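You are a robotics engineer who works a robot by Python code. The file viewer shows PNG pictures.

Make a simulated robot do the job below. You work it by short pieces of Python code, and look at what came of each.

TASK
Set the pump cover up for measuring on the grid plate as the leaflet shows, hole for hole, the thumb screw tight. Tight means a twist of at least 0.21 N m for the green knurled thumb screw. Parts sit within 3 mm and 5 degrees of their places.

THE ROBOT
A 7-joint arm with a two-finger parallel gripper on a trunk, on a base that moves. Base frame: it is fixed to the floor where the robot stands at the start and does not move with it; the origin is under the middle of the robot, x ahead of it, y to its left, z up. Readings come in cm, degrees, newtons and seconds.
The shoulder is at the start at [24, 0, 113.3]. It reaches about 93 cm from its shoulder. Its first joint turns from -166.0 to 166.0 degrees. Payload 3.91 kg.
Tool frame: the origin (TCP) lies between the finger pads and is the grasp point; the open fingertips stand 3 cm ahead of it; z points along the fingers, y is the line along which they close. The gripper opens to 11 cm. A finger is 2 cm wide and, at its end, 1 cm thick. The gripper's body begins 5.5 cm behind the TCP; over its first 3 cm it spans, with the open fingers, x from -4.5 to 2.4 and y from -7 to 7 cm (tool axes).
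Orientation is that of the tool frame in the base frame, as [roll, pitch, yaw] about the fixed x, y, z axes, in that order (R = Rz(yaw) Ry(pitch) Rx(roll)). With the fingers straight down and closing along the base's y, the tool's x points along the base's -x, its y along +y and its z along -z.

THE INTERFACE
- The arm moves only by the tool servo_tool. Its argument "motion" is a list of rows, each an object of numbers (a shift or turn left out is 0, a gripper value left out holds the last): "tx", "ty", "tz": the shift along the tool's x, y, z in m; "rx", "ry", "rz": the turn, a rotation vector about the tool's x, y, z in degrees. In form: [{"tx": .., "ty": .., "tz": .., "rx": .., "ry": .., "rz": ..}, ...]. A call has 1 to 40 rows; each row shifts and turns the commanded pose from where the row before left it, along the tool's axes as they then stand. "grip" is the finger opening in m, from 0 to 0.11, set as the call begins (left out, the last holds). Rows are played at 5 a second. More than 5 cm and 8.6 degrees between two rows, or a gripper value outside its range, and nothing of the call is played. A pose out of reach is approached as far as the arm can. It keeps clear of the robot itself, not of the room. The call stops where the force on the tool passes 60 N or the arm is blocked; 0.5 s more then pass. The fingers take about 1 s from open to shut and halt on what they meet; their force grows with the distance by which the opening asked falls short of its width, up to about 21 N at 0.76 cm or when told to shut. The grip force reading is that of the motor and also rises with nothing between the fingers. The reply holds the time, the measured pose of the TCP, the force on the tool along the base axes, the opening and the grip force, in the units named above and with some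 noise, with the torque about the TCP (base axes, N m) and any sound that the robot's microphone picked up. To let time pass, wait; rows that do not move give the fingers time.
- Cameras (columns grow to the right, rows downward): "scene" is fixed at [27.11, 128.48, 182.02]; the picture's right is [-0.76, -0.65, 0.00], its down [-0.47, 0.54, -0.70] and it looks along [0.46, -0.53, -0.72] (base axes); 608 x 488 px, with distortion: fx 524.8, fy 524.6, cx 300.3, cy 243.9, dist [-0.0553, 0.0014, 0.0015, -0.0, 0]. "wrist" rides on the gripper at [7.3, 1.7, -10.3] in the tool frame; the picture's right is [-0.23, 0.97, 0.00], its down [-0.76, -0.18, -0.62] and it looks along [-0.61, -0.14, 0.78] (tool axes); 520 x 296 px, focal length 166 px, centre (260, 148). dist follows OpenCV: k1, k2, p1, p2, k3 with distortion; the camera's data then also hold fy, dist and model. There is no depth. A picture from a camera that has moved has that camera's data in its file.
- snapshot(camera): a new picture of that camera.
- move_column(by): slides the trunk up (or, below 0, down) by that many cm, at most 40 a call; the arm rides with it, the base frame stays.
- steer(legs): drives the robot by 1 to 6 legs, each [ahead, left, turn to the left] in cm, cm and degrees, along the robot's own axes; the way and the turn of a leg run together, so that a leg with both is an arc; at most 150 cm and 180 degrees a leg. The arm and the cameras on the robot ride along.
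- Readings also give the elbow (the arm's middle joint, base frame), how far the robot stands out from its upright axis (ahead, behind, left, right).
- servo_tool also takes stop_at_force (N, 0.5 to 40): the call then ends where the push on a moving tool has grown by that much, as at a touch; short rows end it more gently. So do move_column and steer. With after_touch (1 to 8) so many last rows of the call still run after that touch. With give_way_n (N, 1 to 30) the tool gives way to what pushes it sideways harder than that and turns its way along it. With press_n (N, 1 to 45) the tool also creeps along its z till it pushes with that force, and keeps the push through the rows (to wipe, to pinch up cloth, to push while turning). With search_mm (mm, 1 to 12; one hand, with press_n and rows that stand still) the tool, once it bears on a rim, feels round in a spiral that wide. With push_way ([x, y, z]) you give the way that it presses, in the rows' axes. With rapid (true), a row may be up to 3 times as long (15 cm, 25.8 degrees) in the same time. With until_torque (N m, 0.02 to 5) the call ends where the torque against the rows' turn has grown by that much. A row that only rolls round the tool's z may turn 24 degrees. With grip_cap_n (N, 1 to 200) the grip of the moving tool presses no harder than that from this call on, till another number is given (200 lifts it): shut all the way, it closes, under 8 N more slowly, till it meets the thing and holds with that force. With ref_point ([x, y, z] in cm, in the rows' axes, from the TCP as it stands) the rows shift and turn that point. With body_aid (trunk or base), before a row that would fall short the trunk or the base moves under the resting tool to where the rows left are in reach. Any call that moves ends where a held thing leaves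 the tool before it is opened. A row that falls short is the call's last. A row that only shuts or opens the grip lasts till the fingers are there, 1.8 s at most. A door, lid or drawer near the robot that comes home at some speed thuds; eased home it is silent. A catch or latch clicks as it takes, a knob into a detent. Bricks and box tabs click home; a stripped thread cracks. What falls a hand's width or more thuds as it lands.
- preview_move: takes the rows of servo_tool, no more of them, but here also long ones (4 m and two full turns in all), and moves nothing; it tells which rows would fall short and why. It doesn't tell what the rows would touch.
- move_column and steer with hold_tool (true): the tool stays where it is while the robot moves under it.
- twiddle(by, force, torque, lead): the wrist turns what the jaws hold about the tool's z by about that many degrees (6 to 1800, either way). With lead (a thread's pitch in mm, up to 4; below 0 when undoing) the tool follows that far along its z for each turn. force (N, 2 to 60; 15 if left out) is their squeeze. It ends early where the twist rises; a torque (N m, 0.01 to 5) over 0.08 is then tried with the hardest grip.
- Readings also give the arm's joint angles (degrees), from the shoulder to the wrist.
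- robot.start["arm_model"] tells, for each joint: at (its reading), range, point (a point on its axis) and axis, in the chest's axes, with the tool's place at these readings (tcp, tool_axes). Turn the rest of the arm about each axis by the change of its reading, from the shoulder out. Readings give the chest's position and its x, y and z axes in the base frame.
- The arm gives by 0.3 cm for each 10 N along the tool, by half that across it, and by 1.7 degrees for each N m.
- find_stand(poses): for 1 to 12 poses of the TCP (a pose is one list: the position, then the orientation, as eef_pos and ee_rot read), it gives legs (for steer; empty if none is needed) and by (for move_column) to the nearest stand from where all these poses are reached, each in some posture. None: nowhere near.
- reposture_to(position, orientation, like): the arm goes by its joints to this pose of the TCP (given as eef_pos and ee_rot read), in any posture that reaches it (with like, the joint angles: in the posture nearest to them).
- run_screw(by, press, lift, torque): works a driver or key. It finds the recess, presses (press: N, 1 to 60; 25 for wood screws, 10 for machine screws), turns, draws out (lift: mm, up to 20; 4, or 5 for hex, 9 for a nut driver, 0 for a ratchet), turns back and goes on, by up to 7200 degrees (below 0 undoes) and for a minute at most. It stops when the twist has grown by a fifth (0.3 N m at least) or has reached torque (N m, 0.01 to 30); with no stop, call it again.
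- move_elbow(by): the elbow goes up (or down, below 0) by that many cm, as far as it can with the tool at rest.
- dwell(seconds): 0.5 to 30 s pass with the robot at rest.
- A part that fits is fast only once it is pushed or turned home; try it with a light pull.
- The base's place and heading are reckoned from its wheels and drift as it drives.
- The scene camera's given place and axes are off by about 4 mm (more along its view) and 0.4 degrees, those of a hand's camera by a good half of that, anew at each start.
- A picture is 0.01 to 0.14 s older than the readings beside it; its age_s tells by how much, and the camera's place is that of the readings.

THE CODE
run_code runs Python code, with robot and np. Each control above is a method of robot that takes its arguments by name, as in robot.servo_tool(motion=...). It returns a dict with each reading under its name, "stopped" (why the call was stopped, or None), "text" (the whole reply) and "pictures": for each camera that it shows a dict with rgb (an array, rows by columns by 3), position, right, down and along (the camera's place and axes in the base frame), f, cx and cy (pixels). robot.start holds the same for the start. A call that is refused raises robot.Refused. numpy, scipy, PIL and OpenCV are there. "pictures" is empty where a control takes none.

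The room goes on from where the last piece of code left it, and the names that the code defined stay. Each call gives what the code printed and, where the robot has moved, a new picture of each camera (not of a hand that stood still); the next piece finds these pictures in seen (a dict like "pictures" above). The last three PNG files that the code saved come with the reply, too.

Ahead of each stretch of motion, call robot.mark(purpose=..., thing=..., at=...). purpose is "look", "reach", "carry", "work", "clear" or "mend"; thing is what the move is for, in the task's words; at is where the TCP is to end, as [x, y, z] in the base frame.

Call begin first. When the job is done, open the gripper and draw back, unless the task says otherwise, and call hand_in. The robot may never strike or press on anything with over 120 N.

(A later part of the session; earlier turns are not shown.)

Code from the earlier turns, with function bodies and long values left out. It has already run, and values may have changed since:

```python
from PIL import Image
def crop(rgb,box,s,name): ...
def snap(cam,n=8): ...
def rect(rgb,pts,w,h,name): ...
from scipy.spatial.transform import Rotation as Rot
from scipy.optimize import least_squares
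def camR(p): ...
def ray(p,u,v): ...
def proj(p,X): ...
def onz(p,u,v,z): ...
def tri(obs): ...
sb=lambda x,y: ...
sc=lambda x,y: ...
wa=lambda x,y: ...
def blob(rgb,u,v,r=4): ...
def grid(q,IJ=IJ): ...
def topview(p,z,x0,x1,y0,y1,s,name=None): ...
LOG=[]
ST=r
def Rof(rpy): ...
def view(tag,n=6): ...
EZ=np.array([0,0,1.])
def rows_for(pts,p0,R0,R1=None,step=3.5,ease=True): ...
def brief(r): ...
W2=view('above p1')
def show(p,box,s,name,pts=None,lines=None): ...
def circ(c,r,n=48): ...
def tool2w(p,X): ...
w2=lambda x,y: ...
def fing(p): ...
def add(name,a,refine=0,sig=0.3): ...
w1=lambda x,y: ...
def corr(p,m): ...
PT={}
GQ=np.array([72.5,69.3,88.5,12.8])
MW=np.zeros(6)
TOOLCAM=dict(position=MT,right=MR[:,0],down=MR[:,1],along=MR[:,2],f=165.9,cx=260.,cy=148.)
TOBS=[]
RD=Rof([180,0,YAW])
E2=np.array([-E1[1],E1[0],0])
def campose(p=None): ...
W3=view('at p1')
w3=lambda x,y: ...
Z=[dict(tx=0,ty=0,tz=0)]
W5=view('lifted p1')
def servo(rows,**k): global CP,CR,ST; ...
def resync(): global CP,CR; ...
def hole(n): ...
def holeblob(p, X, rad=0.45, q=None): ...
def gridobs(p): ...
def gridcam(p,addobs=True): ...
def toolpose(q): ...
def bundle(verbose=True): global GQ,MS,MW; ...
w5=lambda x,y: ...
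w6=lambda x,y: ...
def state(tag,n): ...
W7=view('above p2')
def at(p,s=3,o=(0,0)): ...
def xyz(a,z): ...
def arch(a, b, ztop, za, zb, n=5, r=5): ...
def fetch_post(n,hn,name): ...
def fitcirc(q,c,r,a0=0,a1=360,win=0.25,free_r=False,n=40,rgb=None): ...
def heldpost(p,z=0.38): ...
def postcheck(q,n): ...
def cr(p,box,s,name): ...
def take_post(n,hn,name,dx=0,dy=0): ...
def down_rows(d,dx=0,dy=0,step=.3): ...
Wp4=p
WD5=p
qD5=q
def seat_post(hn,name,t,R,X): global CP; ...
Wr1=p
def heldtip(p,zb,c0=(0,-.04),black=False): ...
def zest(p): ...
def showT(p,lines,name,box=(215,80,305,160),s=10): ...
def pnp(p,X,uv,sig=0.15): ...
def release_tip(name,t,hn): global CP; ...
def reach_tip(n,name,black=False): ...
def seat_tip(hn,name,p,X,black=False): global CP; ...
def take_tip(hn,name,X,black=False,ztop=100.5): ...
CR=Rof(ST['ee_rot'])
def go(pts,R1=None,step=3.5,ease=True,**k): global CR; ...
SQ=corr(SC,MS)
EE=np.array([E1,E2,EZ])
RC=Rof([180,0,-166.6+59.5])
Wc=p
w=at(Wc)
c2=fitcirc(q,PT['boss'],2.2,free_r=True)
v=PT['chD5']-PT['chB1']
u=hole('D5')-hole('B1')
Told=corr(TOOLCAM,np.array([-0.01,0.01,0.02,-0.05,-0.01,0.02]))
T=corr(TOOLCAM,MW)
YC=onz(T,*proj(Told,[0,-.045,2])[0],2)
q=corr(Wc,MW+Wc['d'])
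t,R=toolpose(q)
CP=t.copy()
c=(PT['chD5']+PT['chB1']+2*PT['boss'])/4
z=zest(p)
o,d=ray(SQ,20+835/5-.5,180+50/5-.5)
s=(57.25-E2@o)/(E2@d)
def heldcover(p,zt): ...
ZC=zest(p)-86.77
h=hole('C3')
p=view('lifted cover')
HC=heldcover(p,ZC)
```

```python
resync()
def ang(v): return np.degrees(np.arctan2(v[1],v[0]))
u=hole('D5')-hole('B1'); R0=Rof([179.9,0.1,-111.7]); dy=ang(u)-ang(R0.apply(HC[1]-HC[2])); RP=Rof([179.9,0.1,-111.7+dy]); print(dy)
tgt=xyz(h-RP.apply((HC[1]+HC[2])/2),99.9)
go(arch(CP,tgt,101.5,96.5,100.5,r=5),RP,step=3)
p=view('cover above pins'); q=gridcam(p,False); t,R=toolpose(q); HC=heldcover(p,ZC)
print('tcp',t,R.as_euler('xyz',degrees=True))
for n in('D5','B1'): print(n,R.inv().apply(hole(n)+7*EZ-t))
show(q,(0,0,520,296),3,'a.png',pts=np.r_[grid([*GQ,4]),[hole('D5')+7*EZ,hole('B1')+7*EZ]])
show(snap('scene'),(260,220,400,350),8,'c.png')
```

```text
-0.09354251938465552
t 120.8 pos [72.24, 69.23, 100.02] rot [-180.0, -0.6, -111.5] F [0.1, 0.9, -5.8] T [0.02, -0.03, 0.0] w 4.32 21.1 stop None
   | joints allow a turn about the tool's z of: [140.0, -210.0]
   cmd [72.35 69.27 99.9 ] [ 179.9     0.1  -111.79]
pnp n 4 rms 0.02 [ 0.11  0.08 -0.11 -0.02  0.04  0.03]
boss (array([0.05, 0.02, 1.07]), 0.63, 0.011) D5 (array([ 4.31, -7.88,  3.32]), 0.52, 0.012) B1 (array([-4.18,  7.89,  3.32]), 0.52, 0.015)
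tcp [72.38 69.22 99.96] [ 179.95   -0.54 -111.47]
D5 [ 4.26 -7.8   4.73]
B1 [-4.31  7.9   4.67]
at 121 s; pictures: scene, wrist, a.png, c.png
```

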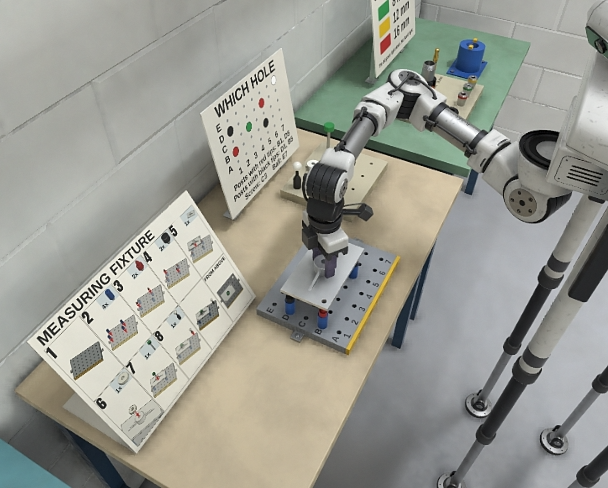

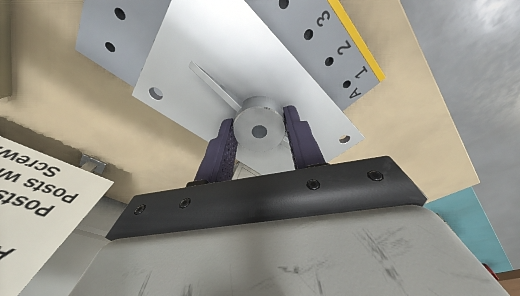

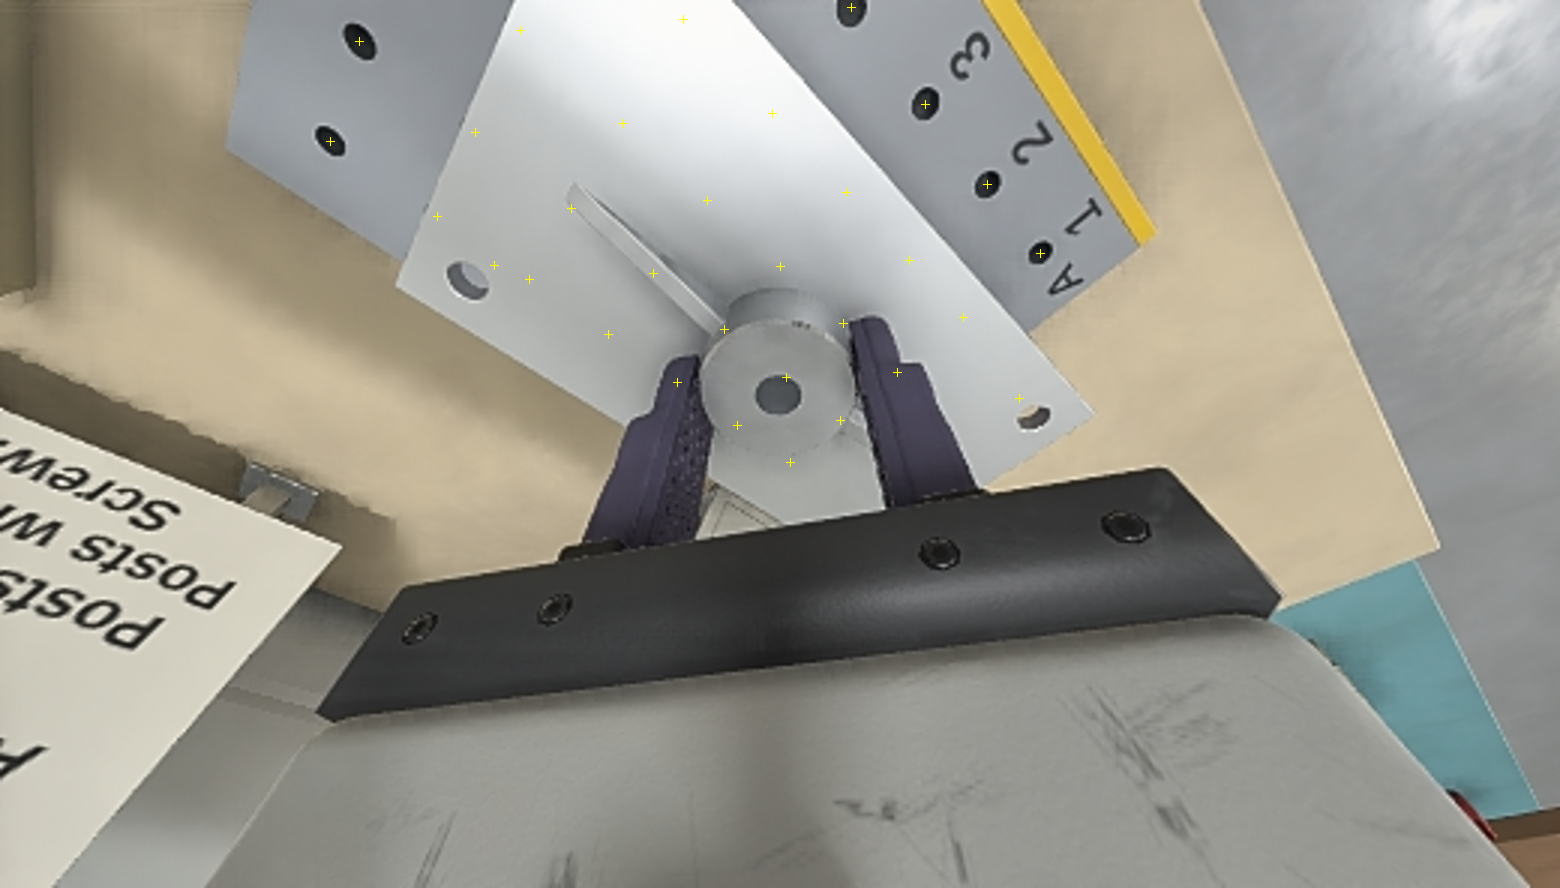

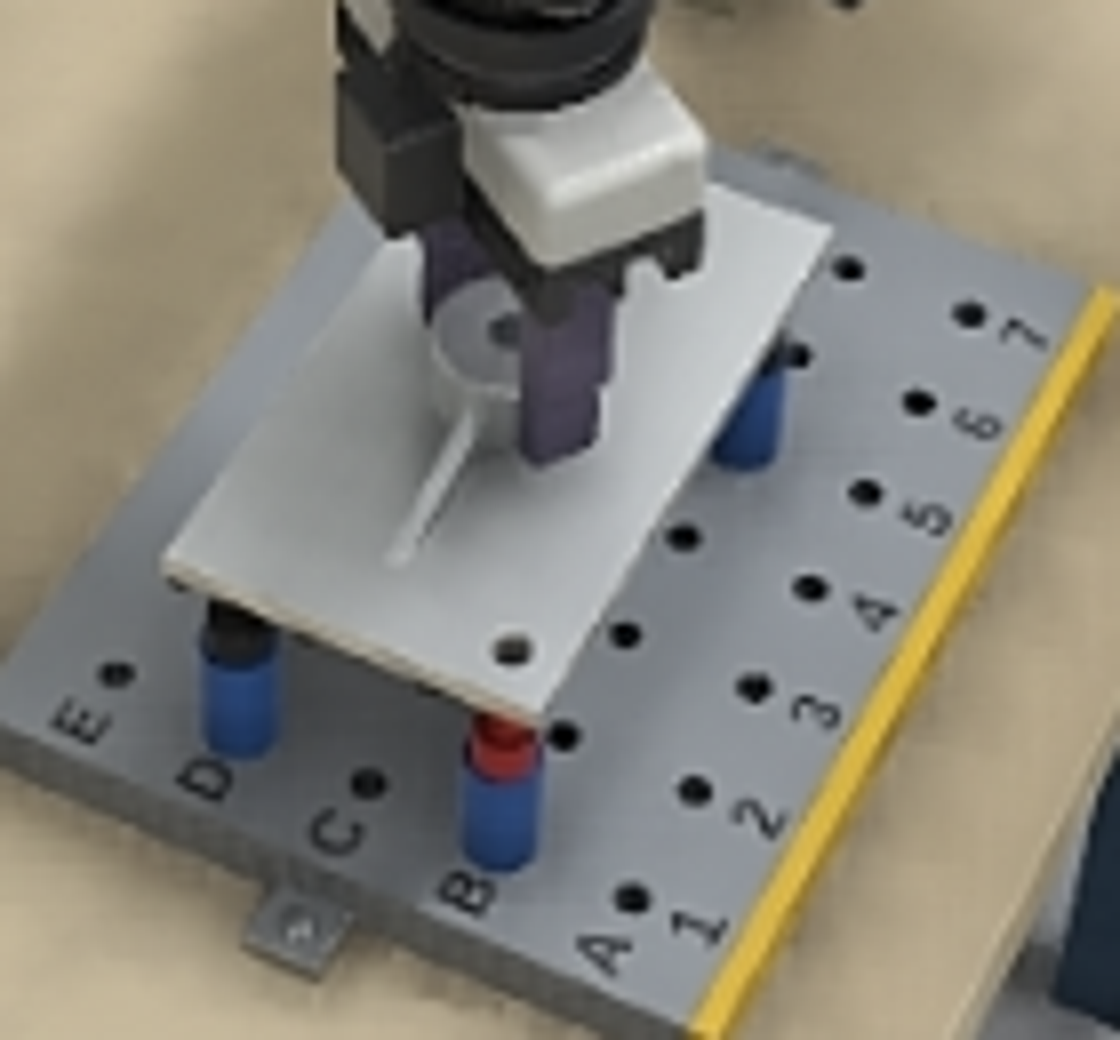

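```python
CP=t.copy()
go([xyz(tgt,98.8)],RP,step=.4,ease=False,stop_at_force=4)
def coverstate(tag):
    p=view(tag); q=gridcam(p,False); t,R=toolpose(q); print('tcp',t,R.as_euler('xyz',degrees=True))
    for n,X in(('D5',HC[1]),('B1',HC[2])): print(n,'hole minus pin',t+R.apply(X)-hole(n))
    show(q,(0,0,520,296),3,'a.png',pts=[hole('D5')+7*EZ,hole('B1')+7*EZ]); return p,q,t,R
p,q,t,R=coverstate('cover at pins')
```

```text
t 121.9 pos [72.34, 69.19, 98.93] rot [179.9, 0.6, -112.1] F [0.9, -0.6, -5.5] T [0.04, -0.02, 0.01] w 4.32 20.7 stop None
   | joints allow a turn about the tool's z of: [140.0, -210.0]
   cmd [72.35 69.27 98.8 ] [ 179.9     0.1  -111.79]
pnp n 4 rms 0.04 [ 0.03 -0.06  0.07  0.01  0.04  0.08]
tcp [72.36 69.19 98.86] [ 179.91    0.56 -111.98]
D5 hole minus pin [ 0.   -0.09  7.22]
B1 hole minus pin [ 0.03 -0.04  7.33]
at 122 s; pictures: scene, wrist, a.png
```

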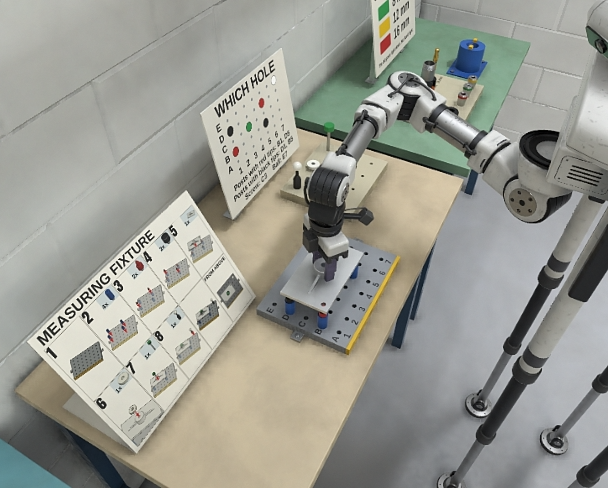

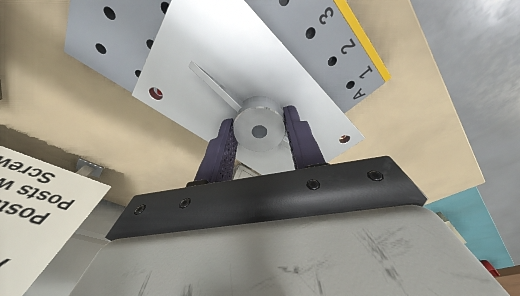

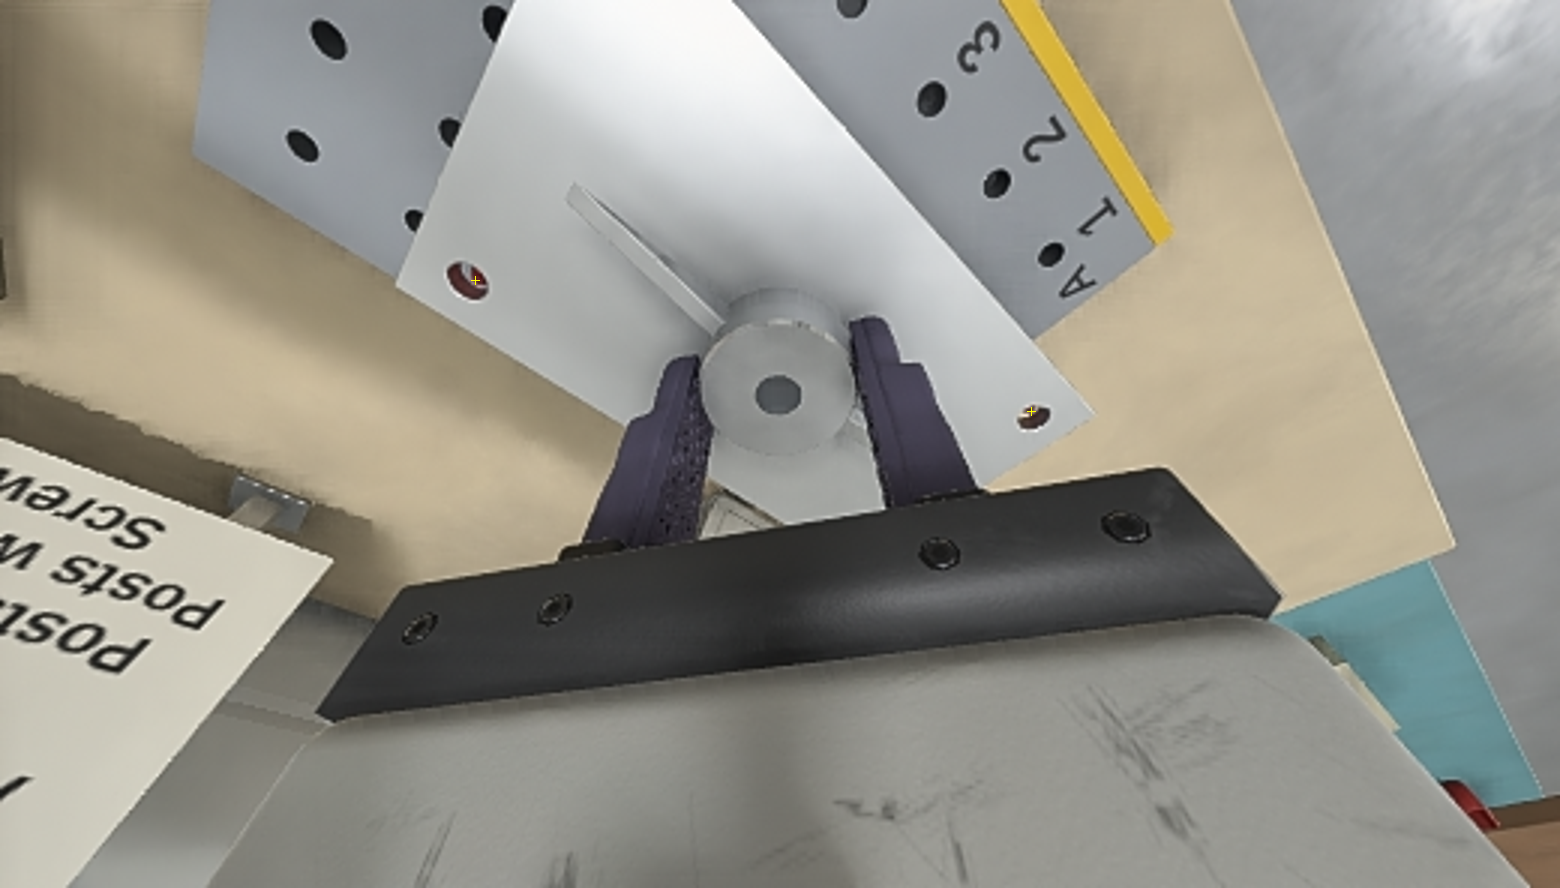

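```python
CP=t.copy(); RP=Rof([179.85,0.15,-111.85])
go([xyz(tgt,96.8)],RP,step=.22,ease=False,stop_at_force=18)
p,q,t,R=coverstate('cover down'); heldcover(p,ZC)
show(snap('scene'),(260,220,400,350),8,'c.png')
```

```text
t 124.7 pos [72.33, 69.36, 97.62] rot [179.9, 0.3, -111.9] F [0.1, -0.5, -1.6] T [-0.02, -0.13, 0.05] w 4.32 20.4 stop stopped in row 10: the force on the tool changed by as much as was asked; the commanded pose now lies on the row's line, as far along as the tool got
   | joints allow a turn about the tool's z of: [140.0, -210.0]
   | stopped in row 10: the force on the tool changed by as much as was asked; the commanded pose now lies on the row's line, as far along as the tool got
   cmd [72.35 69.38 97.56] [ 179.85    0.15 -111.85]
pnp n 5 rms 0.03 [-0.07 -0.03 -0.05  0.02 -0.02  0.  ]
tcp [72.39 69.32 97.52] [ 179.87    0.15 -111.95]
D5 hole minus pin [0.03 0.02 5.91]
B1 hole minus pin [0.04 0.07 5.96]
boss (array([0.04, 0.02, 1.07]), 0.63, 0.01) D5 (array([ 4.29, -7.91,  3.32]), 0.52, 0.021) B1 (array([-4.21,  7.91,  3.32]), 0.52, 0.02)
at 125 s; pictures: scene, wrist, a.png, c.png
```

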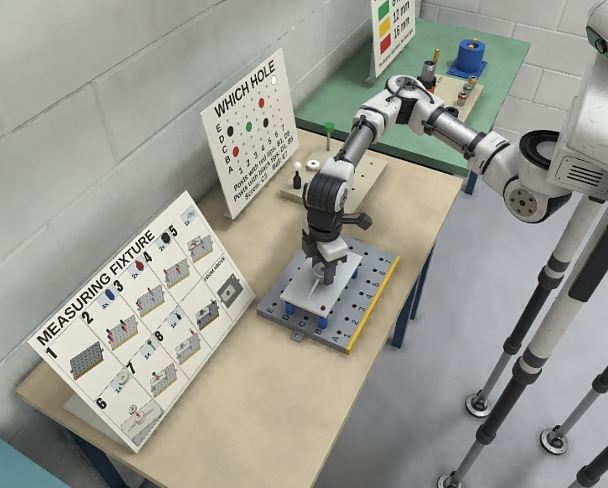

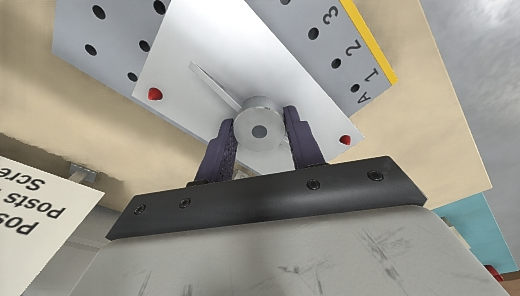

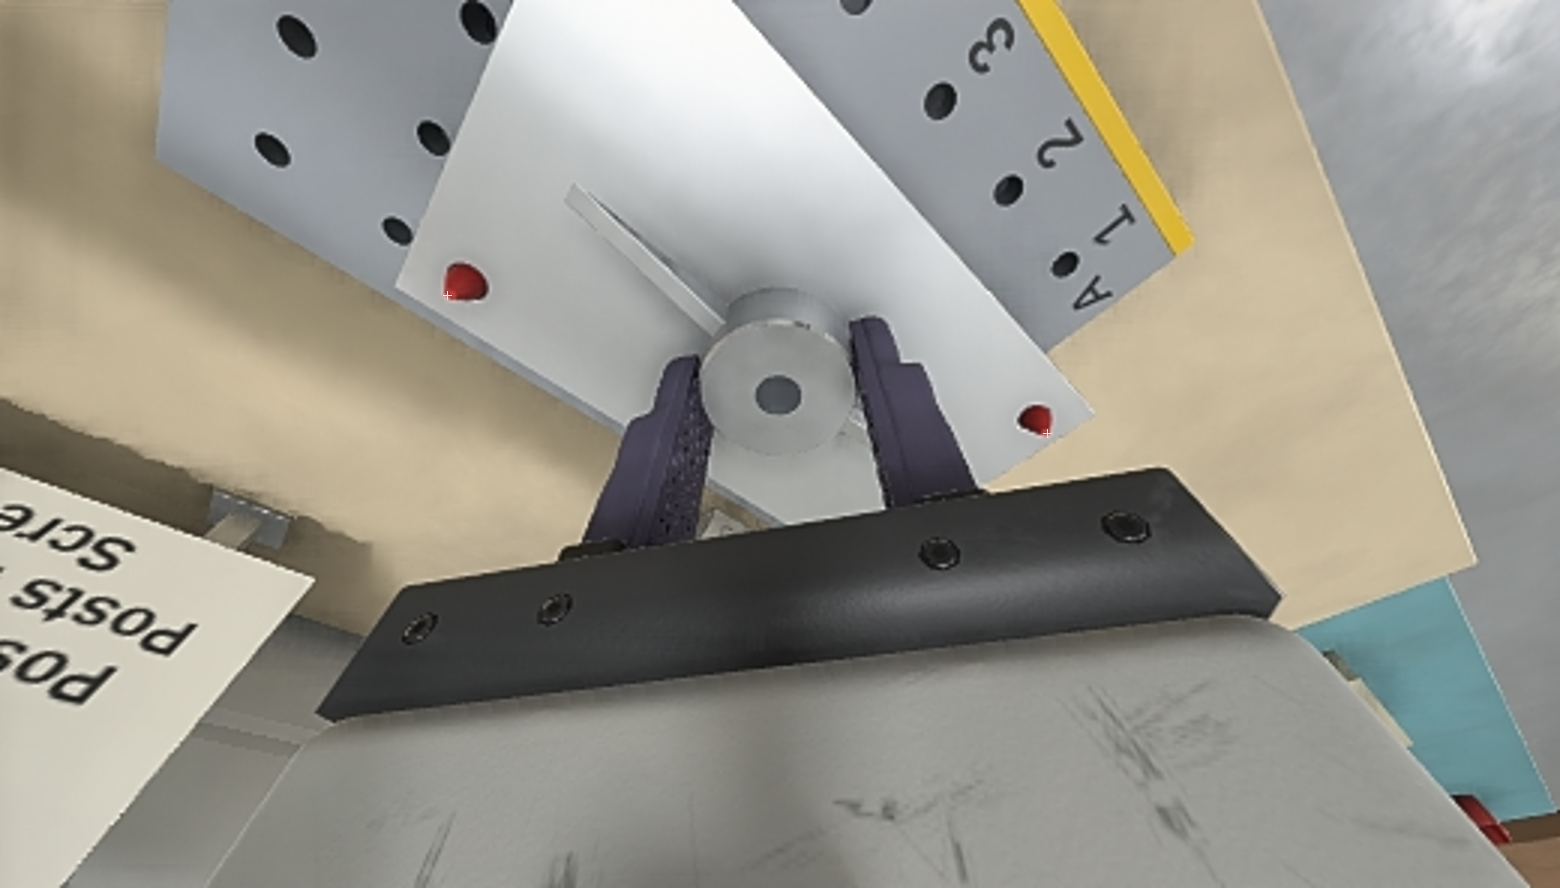

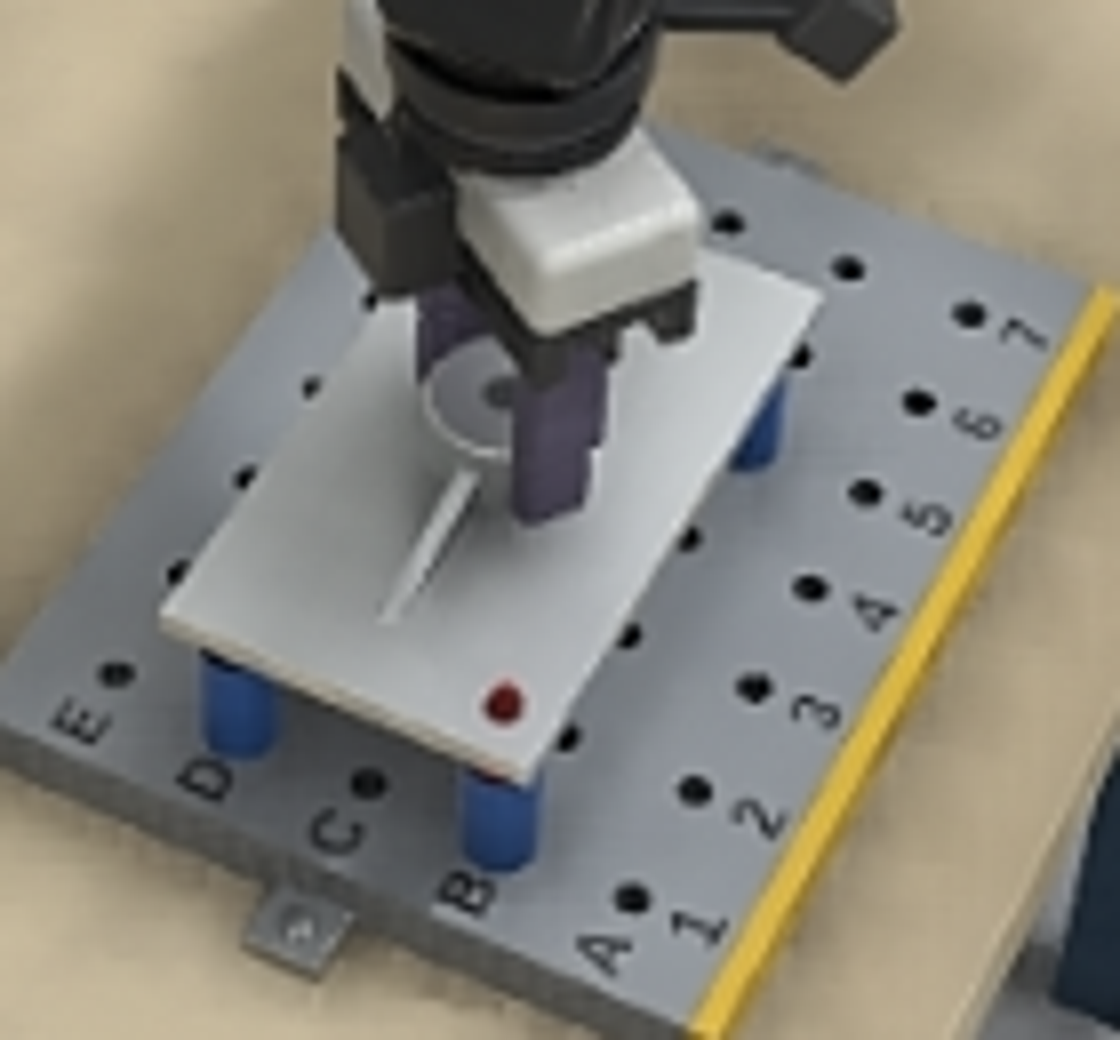

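```python
def vdrop(q,top,bot,z):
    A=onz(q,*top,z); f=least_squares(lambda h:(proj(q,A-h[0]*EZ)[0]-bot),[1]); return f.x,f.fun
f3=lambda x,y:(x/3-.5,y/3-.5)
print('plate thickness',vdrop(corr(Wr1,MW),f3(1295,273),f3(1248,253),88.26),vdrop(corr(W3,MW+W3['d']),f3(1154,81),f3(1108,76),88.26))
print('cover thickness',vdrop(corr(W7,MW+W7['d']),f3(1313,134),f3(1301,130),86.77),vdrop(corr(W3,MW+W3['d']),f3(1191,207),f3(1178,203),86.77))
servo([dict(tz=.003)]+Z*2)
p,q,t,R=coverstate('cover pressed')
show(W3,(375,55,425,100),16,'b.png')
```

```text
plate thickness (array([2.13]), array([ 0.09, -0.21])) (array([2.22]), array([-0.02,  0.26]))
cover thickness (array([0.55]), array([-0.11,  0.64])) (array([0.63]), array([ 0.12, -0.3 ]))
t 125.3 pos [72.29, 69.35, 97.62] rot [179.9, 0.3, -112.0] F [0.4, 0.2, 4.4] T [-0.03, -0.11, -0.02] w 4.32 20.7 stop None
   | mean force: [1.96, -0.52, 4.34]
   | joints allow a turn about the tool's z of: [140.0, -210.0]
   cmd [72.34 69.39 97.26] [ 179.85    0.15 -111.85]
pnp n 5 rms 0.04 [-0.07 -0.03 -0.05  0.02 -0.02  0.01]
tcp [72.36 69.31 97.52] [ 179.87    0.17 -111.99]
D5 hole minus pin [-0.01  0.01  5.9 ]
B1 hole minus pin [0.01 0.07 5.97]
at 125 s; pictures: scene, wrist, a.png, b.png
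```

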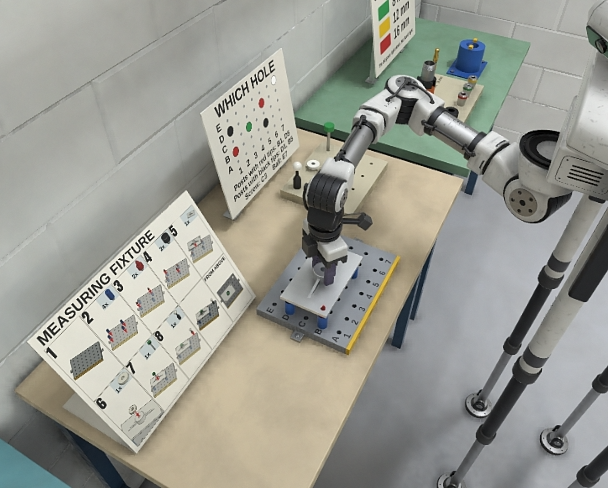

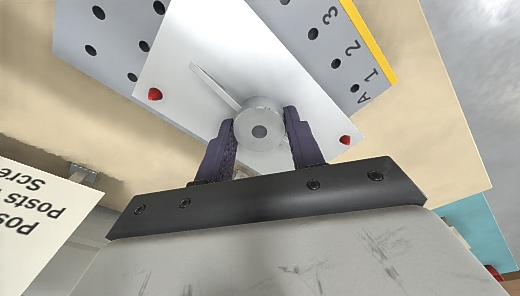

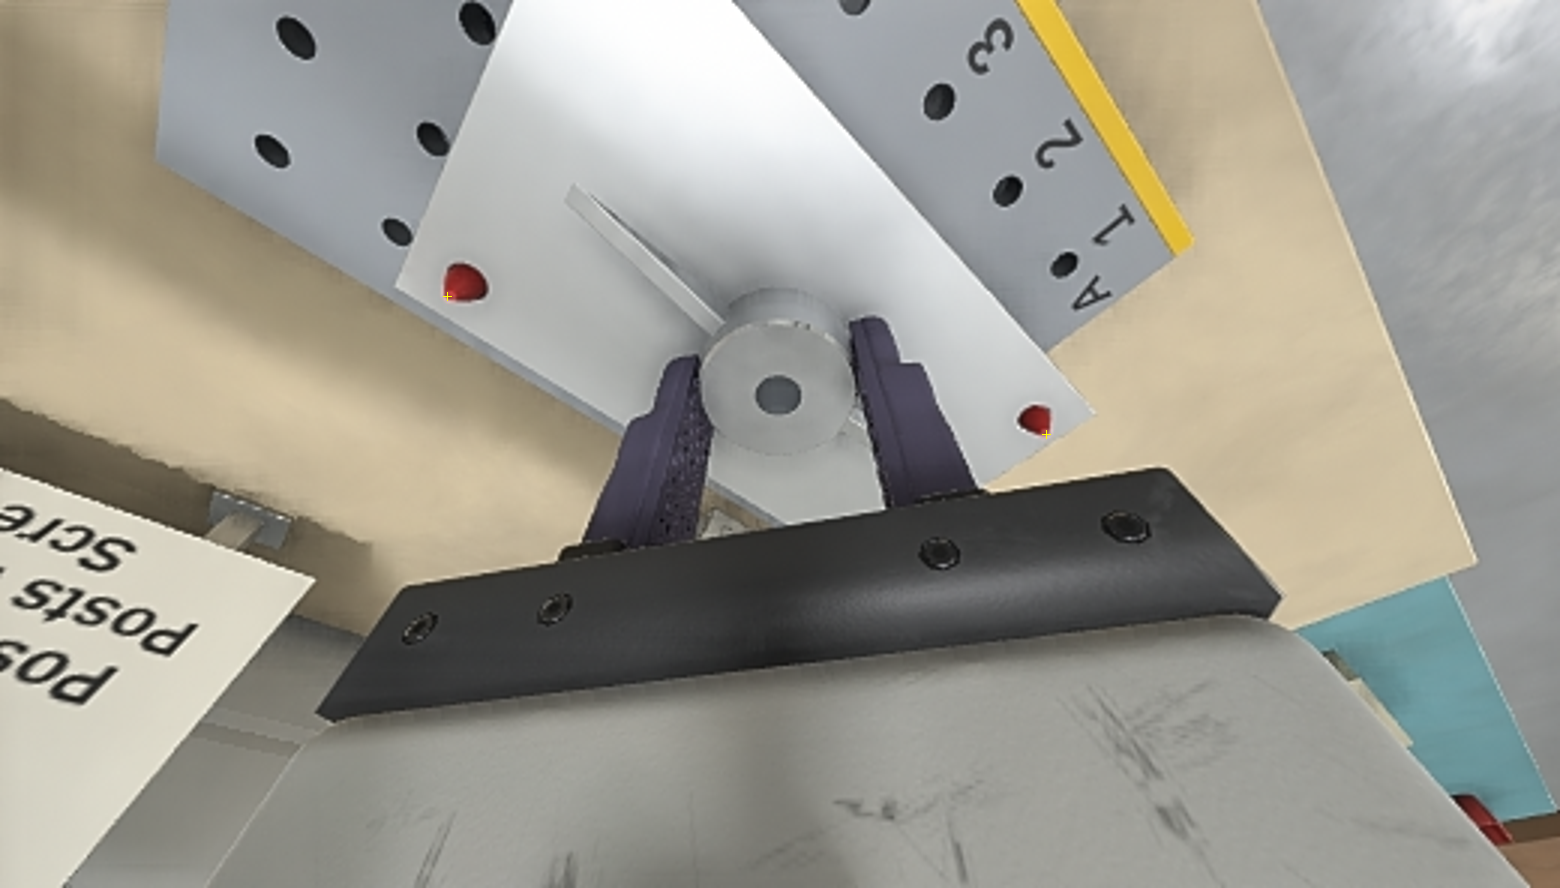

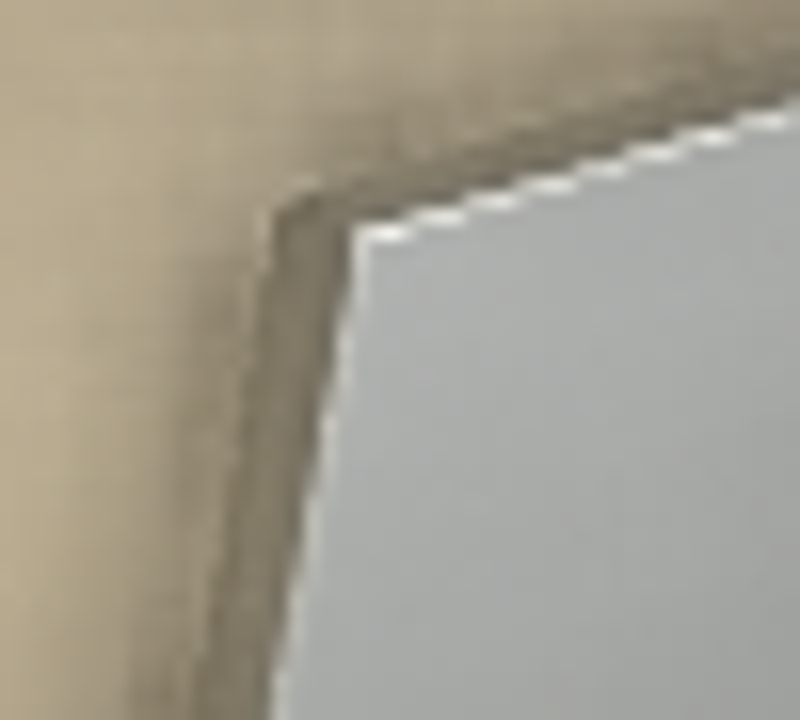

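```python
print([ (i,p['tag']) for i,p in enumerate(LOG)])
q7=corr(W7,MW+W7['d']); a=PT['washer']; print(a)
print(fitcirc(q7,a,1.7,free_r=True,win=.4),fitcirc(q7,a,.5,free_r=True))
def patch(q,X,hw=26,s=9,lines=None):
    u,v=proj(q,X)[0]; box=(int(u-hw),int(v-hw),int(u-hw)+2*hw,int(v-hw)+2*hw); show(q,box,s,'/tmp/t.png',lines=lines); return np.array(Image.open('/tmp/t.png'))
D1a=[p for p in LOG if p['tag']=='above D1']
qs=[gridcam(D1a[0],False),gridcam(D1a[1],False),corr(Wp4,MW),q7,corr(W5,MW+W5['d']),SQ]
ims=[patch(k,a-.5*EZ) for k in qs]
Image.fromarray(np.vstack([np.hstack(ims[:3]),np.hstack(ims[3:])])).save('a.png')
ims=[patch(k,a-.5*EZ,lines=[circ(a,1.8),circ(a-.8*EZ,1.8),circ(xyz(a,88.78),1.8)]) for k in qs]
Image.fromarray(np.vstack([np.hstack(ims[:3]),np.hstack(ims[3:])])).save('b.png')
```

```text
[(0, 'stand'), (1, 'above p1'), (2, 'at p1'), (3, 'gripped p1'), (4, 'lifted p1'), (5, 'above B1'), (6, 'in B1'), (7, 'press B1'), (8, 'pull B1'), (9, 'press B1'), (10, 'pull B1'), (11, 'released B1'), (12, 'above p2'), (13, 'gripped p2'), (14, 'above D1'), (15, 'in D1'), (16, 'press D1'), (17, 'press D1'), (18, 'pull D1'), (19, 'pull D1'), (20, 'released D1'), (21, 'at p3'), (22, 'gripped p3'), (23, 'above B5'), (24, 'press B5'), (25, 'at p4'), (26, 'gripped p4'), (27, 'above D5'), (28, 'press D5'), (29, 'released D5'), (30, 'above r1'), (31, 'at r1'), (32, 'gripped first red tip'), (33, 'above B1'), (34, 'press B1'), (35, 'press B1'), (36, 'released B1'), (37, 'at r2'), (38, 'gripped second red tip'), (39, 'above D5'), (40, 'press D5'), (41, 'released D5'), (42, 'at k1'), (43, 'gripped first black tip'), (44, 'above D1'), (45, 'press D1'), (46, 'released D1'), (47, 'at k2'), (48, 'gripped second black tip'), (49, 'above B5'), (50, 'press B5'), (51, 'released B5'),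 (52, 'above cover'), (53, 'at cover'), (54, 'gripped cover'), (55, 'lifted cover'), (56, 'cover above pins'), (57, 'cover at pins'), (58, 'cover down'), (59, 'cover pressed')]
[103.34  36.04  90.36]
(array([103.37,  36.03,  90.36]), 1.805, 0.014) (array([103.39,  36.04,  90.36]), 0.545, 0.017)
pnp n 23 rms 0.06 [ 0.17 -0.01 -0.03  0.07  0.08  0.02]
pnp n 20 rms 0.06 [-0.07  0.05  0.01  0.    0.05 -0.  ]
at 125 s; pictures: a.png, t.png, b.png
```

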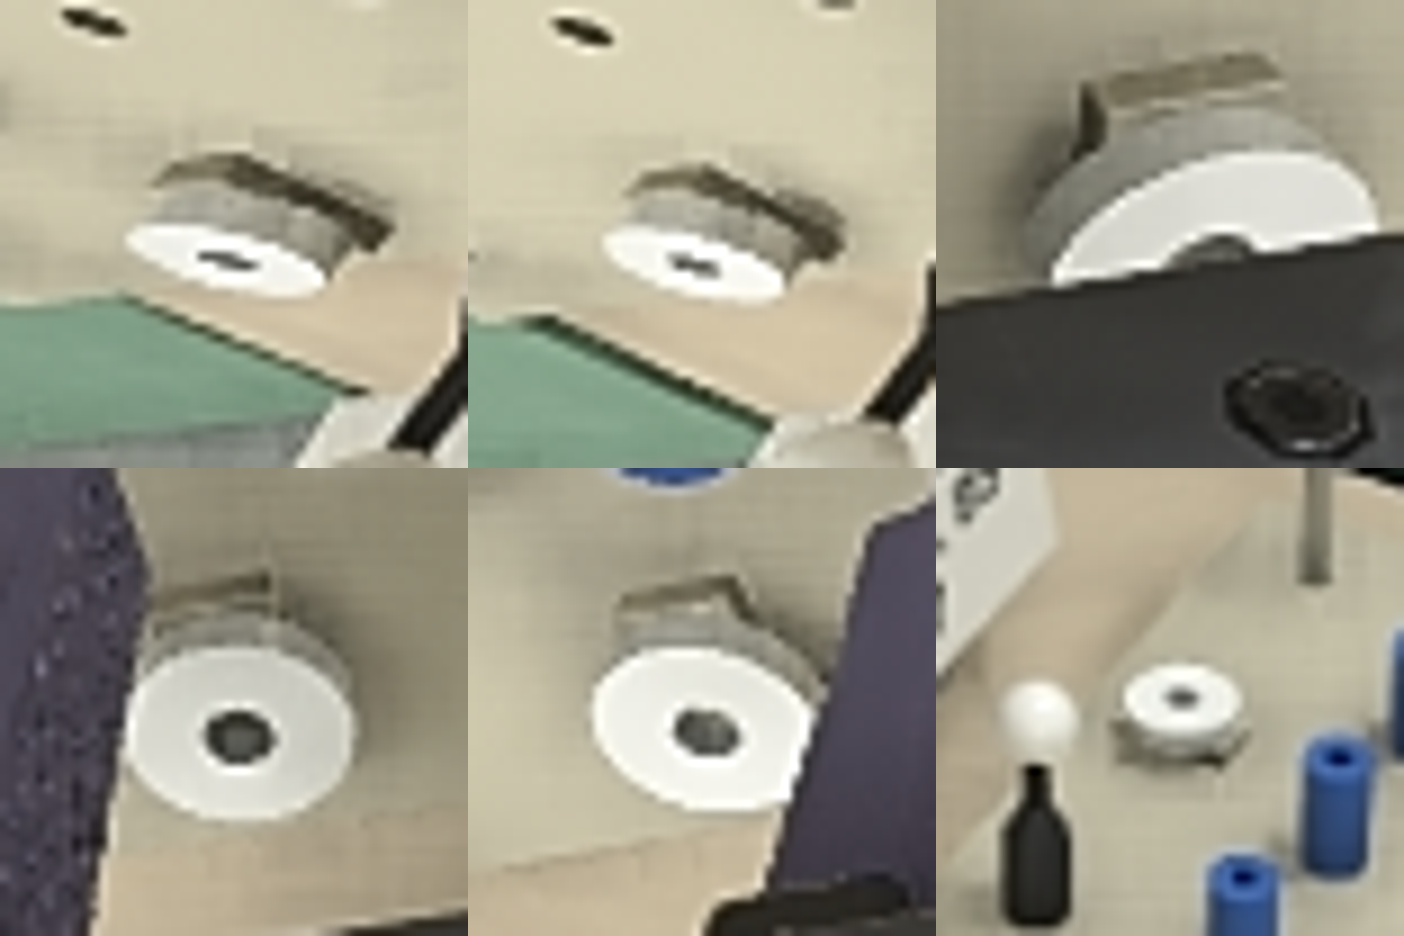

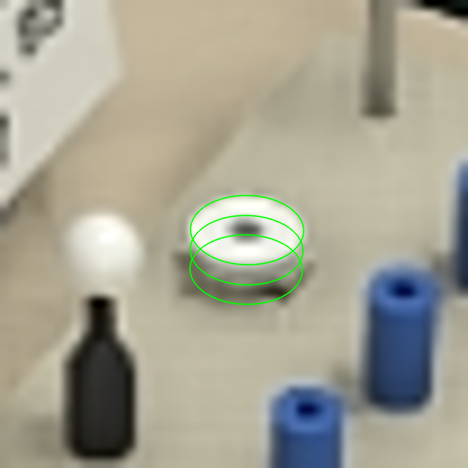

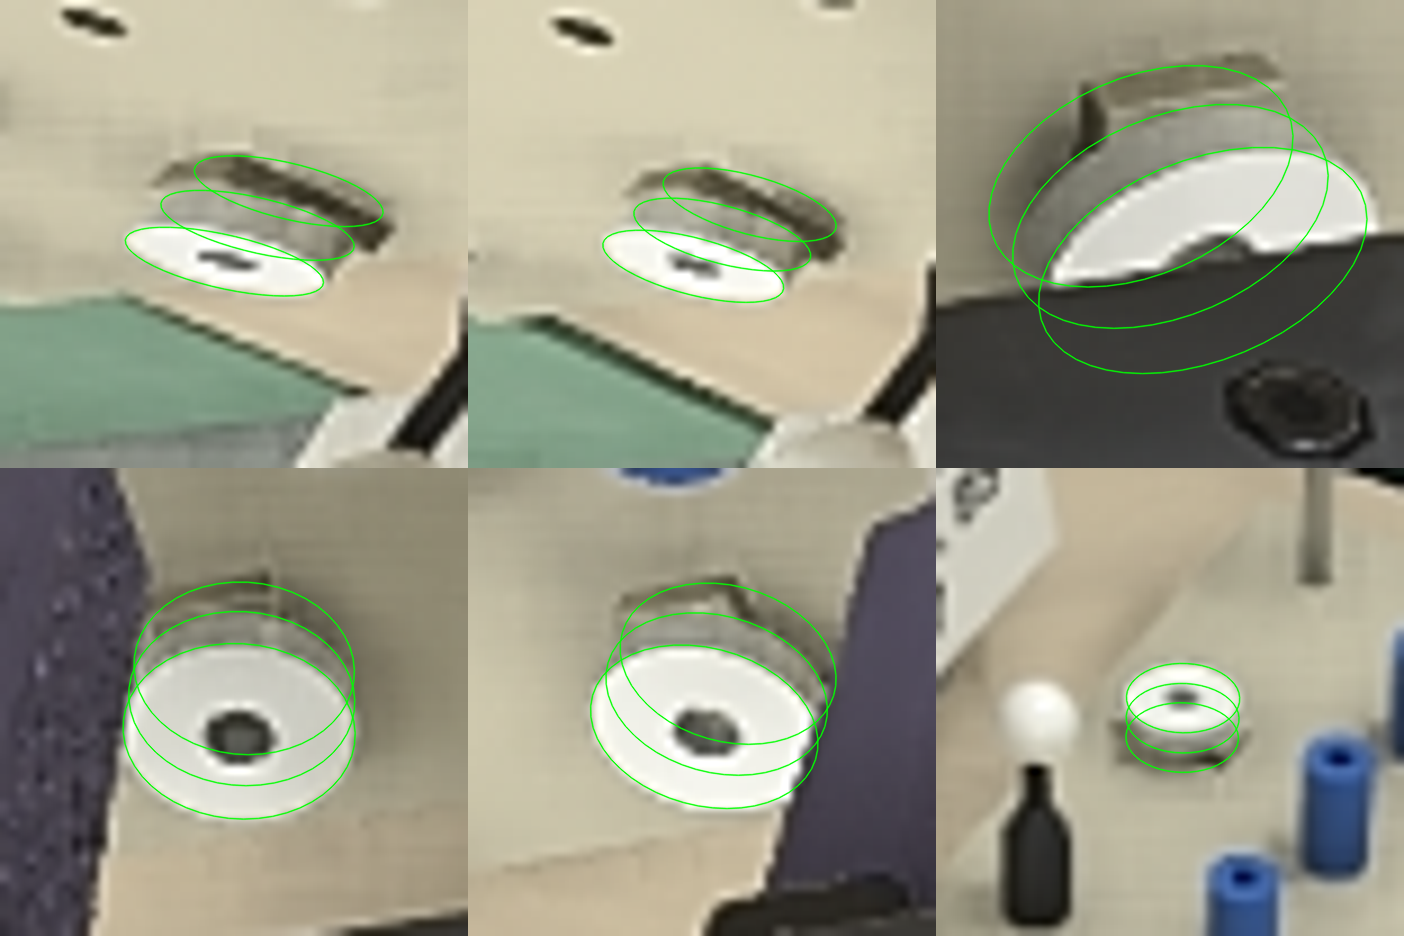

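```python
robot.mark(purpose='clear',thing='pump cover',at=list(map(float,xyz(CP,102))))
servo([dict(tz=-.002)]+Z*2,grip=0.058)
p,q,t,R=coverstate('cover released'); CP=t.copy()
BZ=GQ[2]+5.92+2.23; print('boss',fitcirc(q,xyz(hole('C3'),BZ),.63,free_r=True),hole('C3'))
a=np.array([103.38,36.03,90.36]); robot.mark(purpose='reach',thing='white washer',at=list(map(float,xyz(a,92.55))))
go(arch(CP,xyz(a,94.5),104.5,100.5,101.5),RD,step=4.5)
p=view('above washer'); Ww=p; z=zest(p); print(z,fitcirc(T,[0,0,z-90.36],1.8,rgb=p['rgb'],free_r=True,win=.5),fitcirc(T,[0,0,z-90.36],.55,rgb=p['rgb'],free_r=True,win=.35))
show(corr(p,MW),(0,0,520,296),3,'a.png',pts=list(PT.values()))
```

```text
t 126.0 pos [72.37, 69.43, 97.42] rot [179.9, 0.3, -112.0] F [0.8, 0.1, 0.4] T [0.05, -0.01, -0.01] w 5.87 0.0 stop None
   | mean force: [0.54, 0.27, -0.14]
   | joints allow a turn about the tool's z of: [140.0, -210.0]
   cmd [72.34 69.38 97.46] [ 179.85    0.15 -111.85]
pnp n 5 rms 0.06 [-0.01  0.04 -0.12 -0.01  0.    0.01]
tcp [72.38 69.33 97.29] [ 179.84    0.08 -111.98]
D5 hole minus pin [0.01 0.03 5.67]
B1 hole minus pin [0.03 0.08 5.73]
boss (array([72.34, 69.3 , 96.41]), 0.635, 0.009) [72.33 69.23 88.26]
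t 130.1 pos [103.39, 36.13, 94.59] rot [-179.7, -0.5, -166.5] F [0.4, -0.1, 0.2] T [0.05, 0.02, -0.04] w 5.87 0.0 stop None
   | joints allow a turn about the tool's z of: [140.0, -190.0]
   cmd [103.38  36.03  94.5 ] [ 180.     0.  -166.6]
94.50429051992394 (array([-0.01,  0.02,  4.14]), 1.813, 0.01) (array([-0.01,  0.02,  4.14]), 0.556, 0.009)
at 130 s; pictures: scene, wrist, a.png
```

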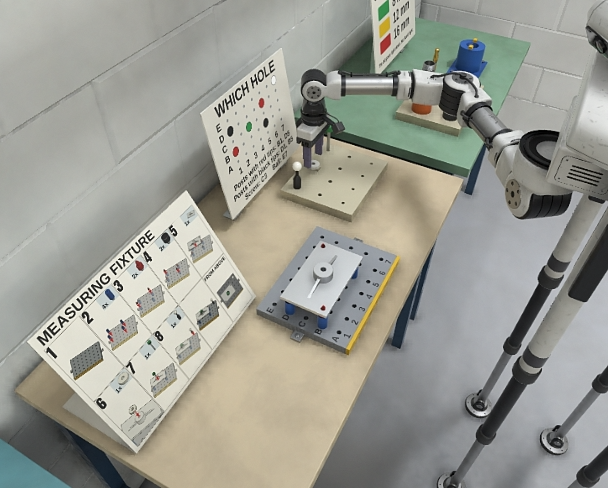

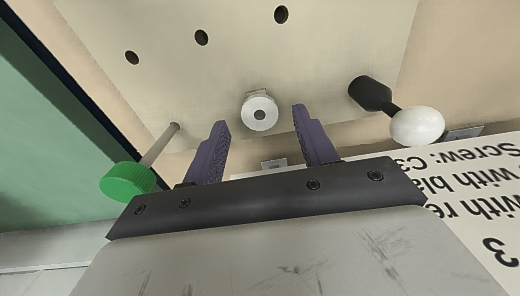

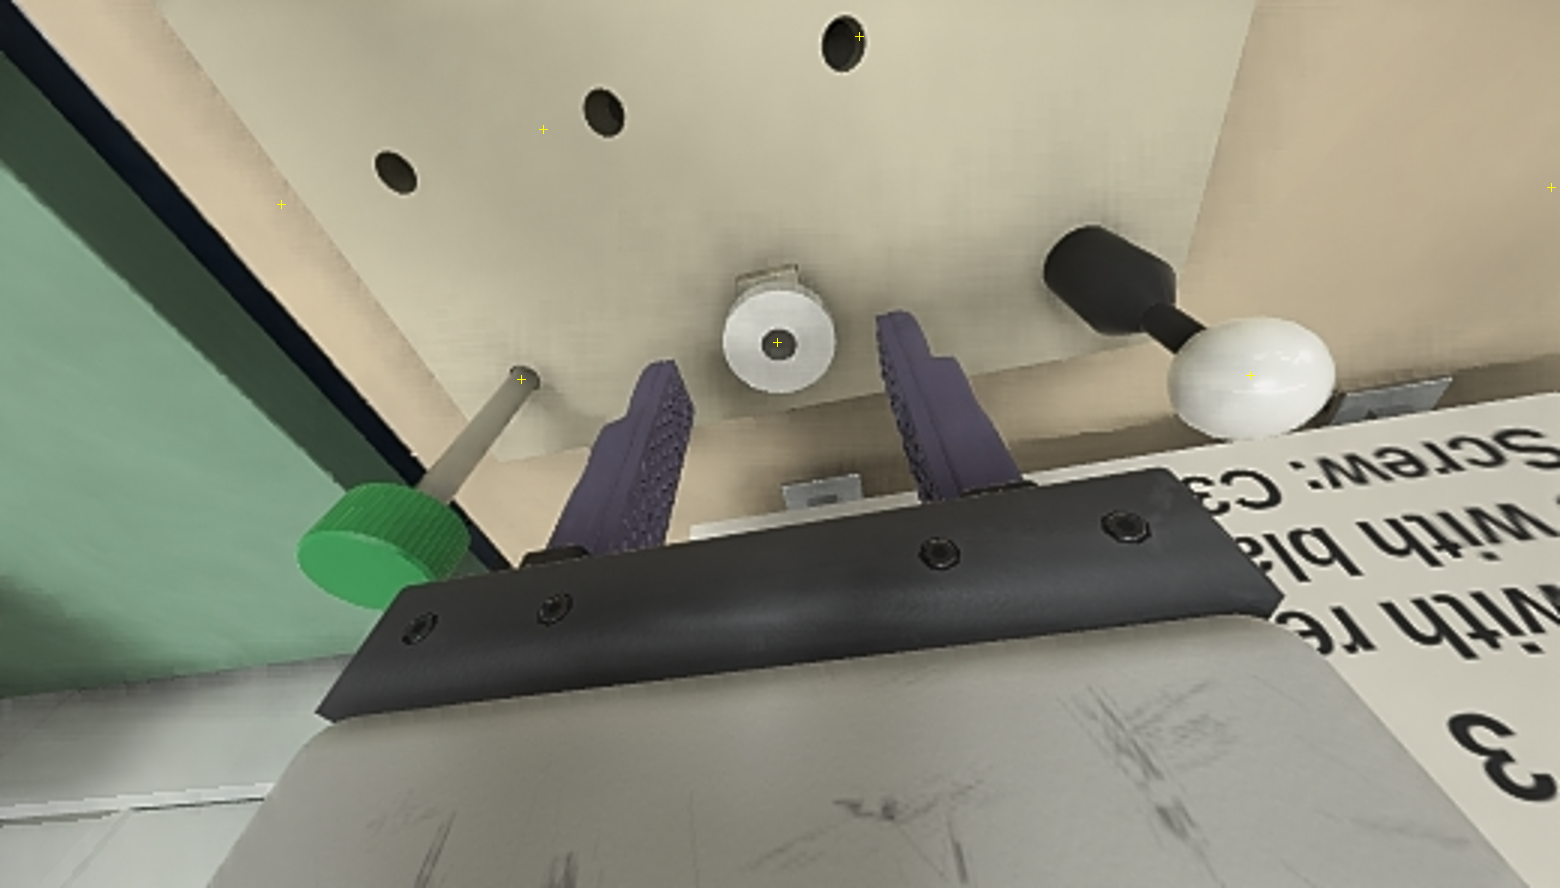

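```python
def go(pts,R1=None,step=3.5,ease=True,trust=.5,**k):
    global CR
    CR=CR*Rot.from_rotvec(trust*(CR.inv()*Rof(ST['ee_rot'])).as_rotvec())
    return servo(rows_for(pts,CP,CR,R1,step,ease),**k)
go([xyz(CP,92.55)],RD,step=.9)
def heldwasher(p,z):
    a=fitcirc(T,[0,0,z],1.81,rgb=p['rgb'],free_r=True,win=.4); b=fitcirc(T,a[0],.555,rgb=p['rgb'],free_r=True); print('washer',a,b); return b[0]
p=view('at washer'); z=zest(p); X=heldwasher(p,z-90.36); print(z)
servo([dict(tx=X[0]/100,ty=X[1]/100)]+Z*3,grip=0.0)
if ST['grip_force']<19: servo(Z,grip=0.0)
p=view('gripped washer'); z=zest(p); XW=heldwasher(p,z-90.36); print(z)
showT(p,[circ(XW,1.8),circ(XW+EZ,1.8)],'a.png')
qw=corr(Ww,MW); s=xyz(PT['screwbase'],97.7)
print(tri([(qw,*f3(364,567)),(corr(W2,MW+W2['d']),*f3(430,560)),(SQ,*sb(835,510)[1:]),(qD5,*f3(134,851))]))
```

```text
t 131.1 pos [103.38, 36.26, 92.57] rot [-179.9, 0.1, -166.4] F [-0.3, -0.3, -0.4] T [-0.02, 0.0, -0.03] w 5.87 0.0 stop None
   | joints allow a turn about the tool's z of: [140.0, -190.0]
   cmd [103.38  36.03  92.55] [ 180.     0.  -166.6]
washer (array([-0.01, -0.08,  2.2 ]), 1.803, 0.012) (array([-0.01, -0.08,  2.2 ]), 0.564, 0.008)
92.56078198043629
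t 132.5 pos [103.36, 36.16, 92.76] rot [-179.9, 0.1, -166.4] F [-0.3, 0.0, 0.7] T [0.01, -0.02, 0.0] w 3.49 21.4 stop None
   | mean force: [0.18, -0.15, -0.21]
   | joints allow a turn about the tool's z of: [140.0, -190.0]
   cmd [103.41  35.96  92.55] [ 180.     0.  -166.6]
washer (array([0.02, 0.  , 2.26]), 1.808, 0.013) (array([0.02, 0.02, 2.26]), 0.564, 0.009)
92.61518663623963
(array([105.79,  26.31,  97.47]), [np.float64(0.06), np.float64(0.08), np.float64(0.04), np.float64(0.04)])
at 133 s; pictures: scene, wrist, a.png
```

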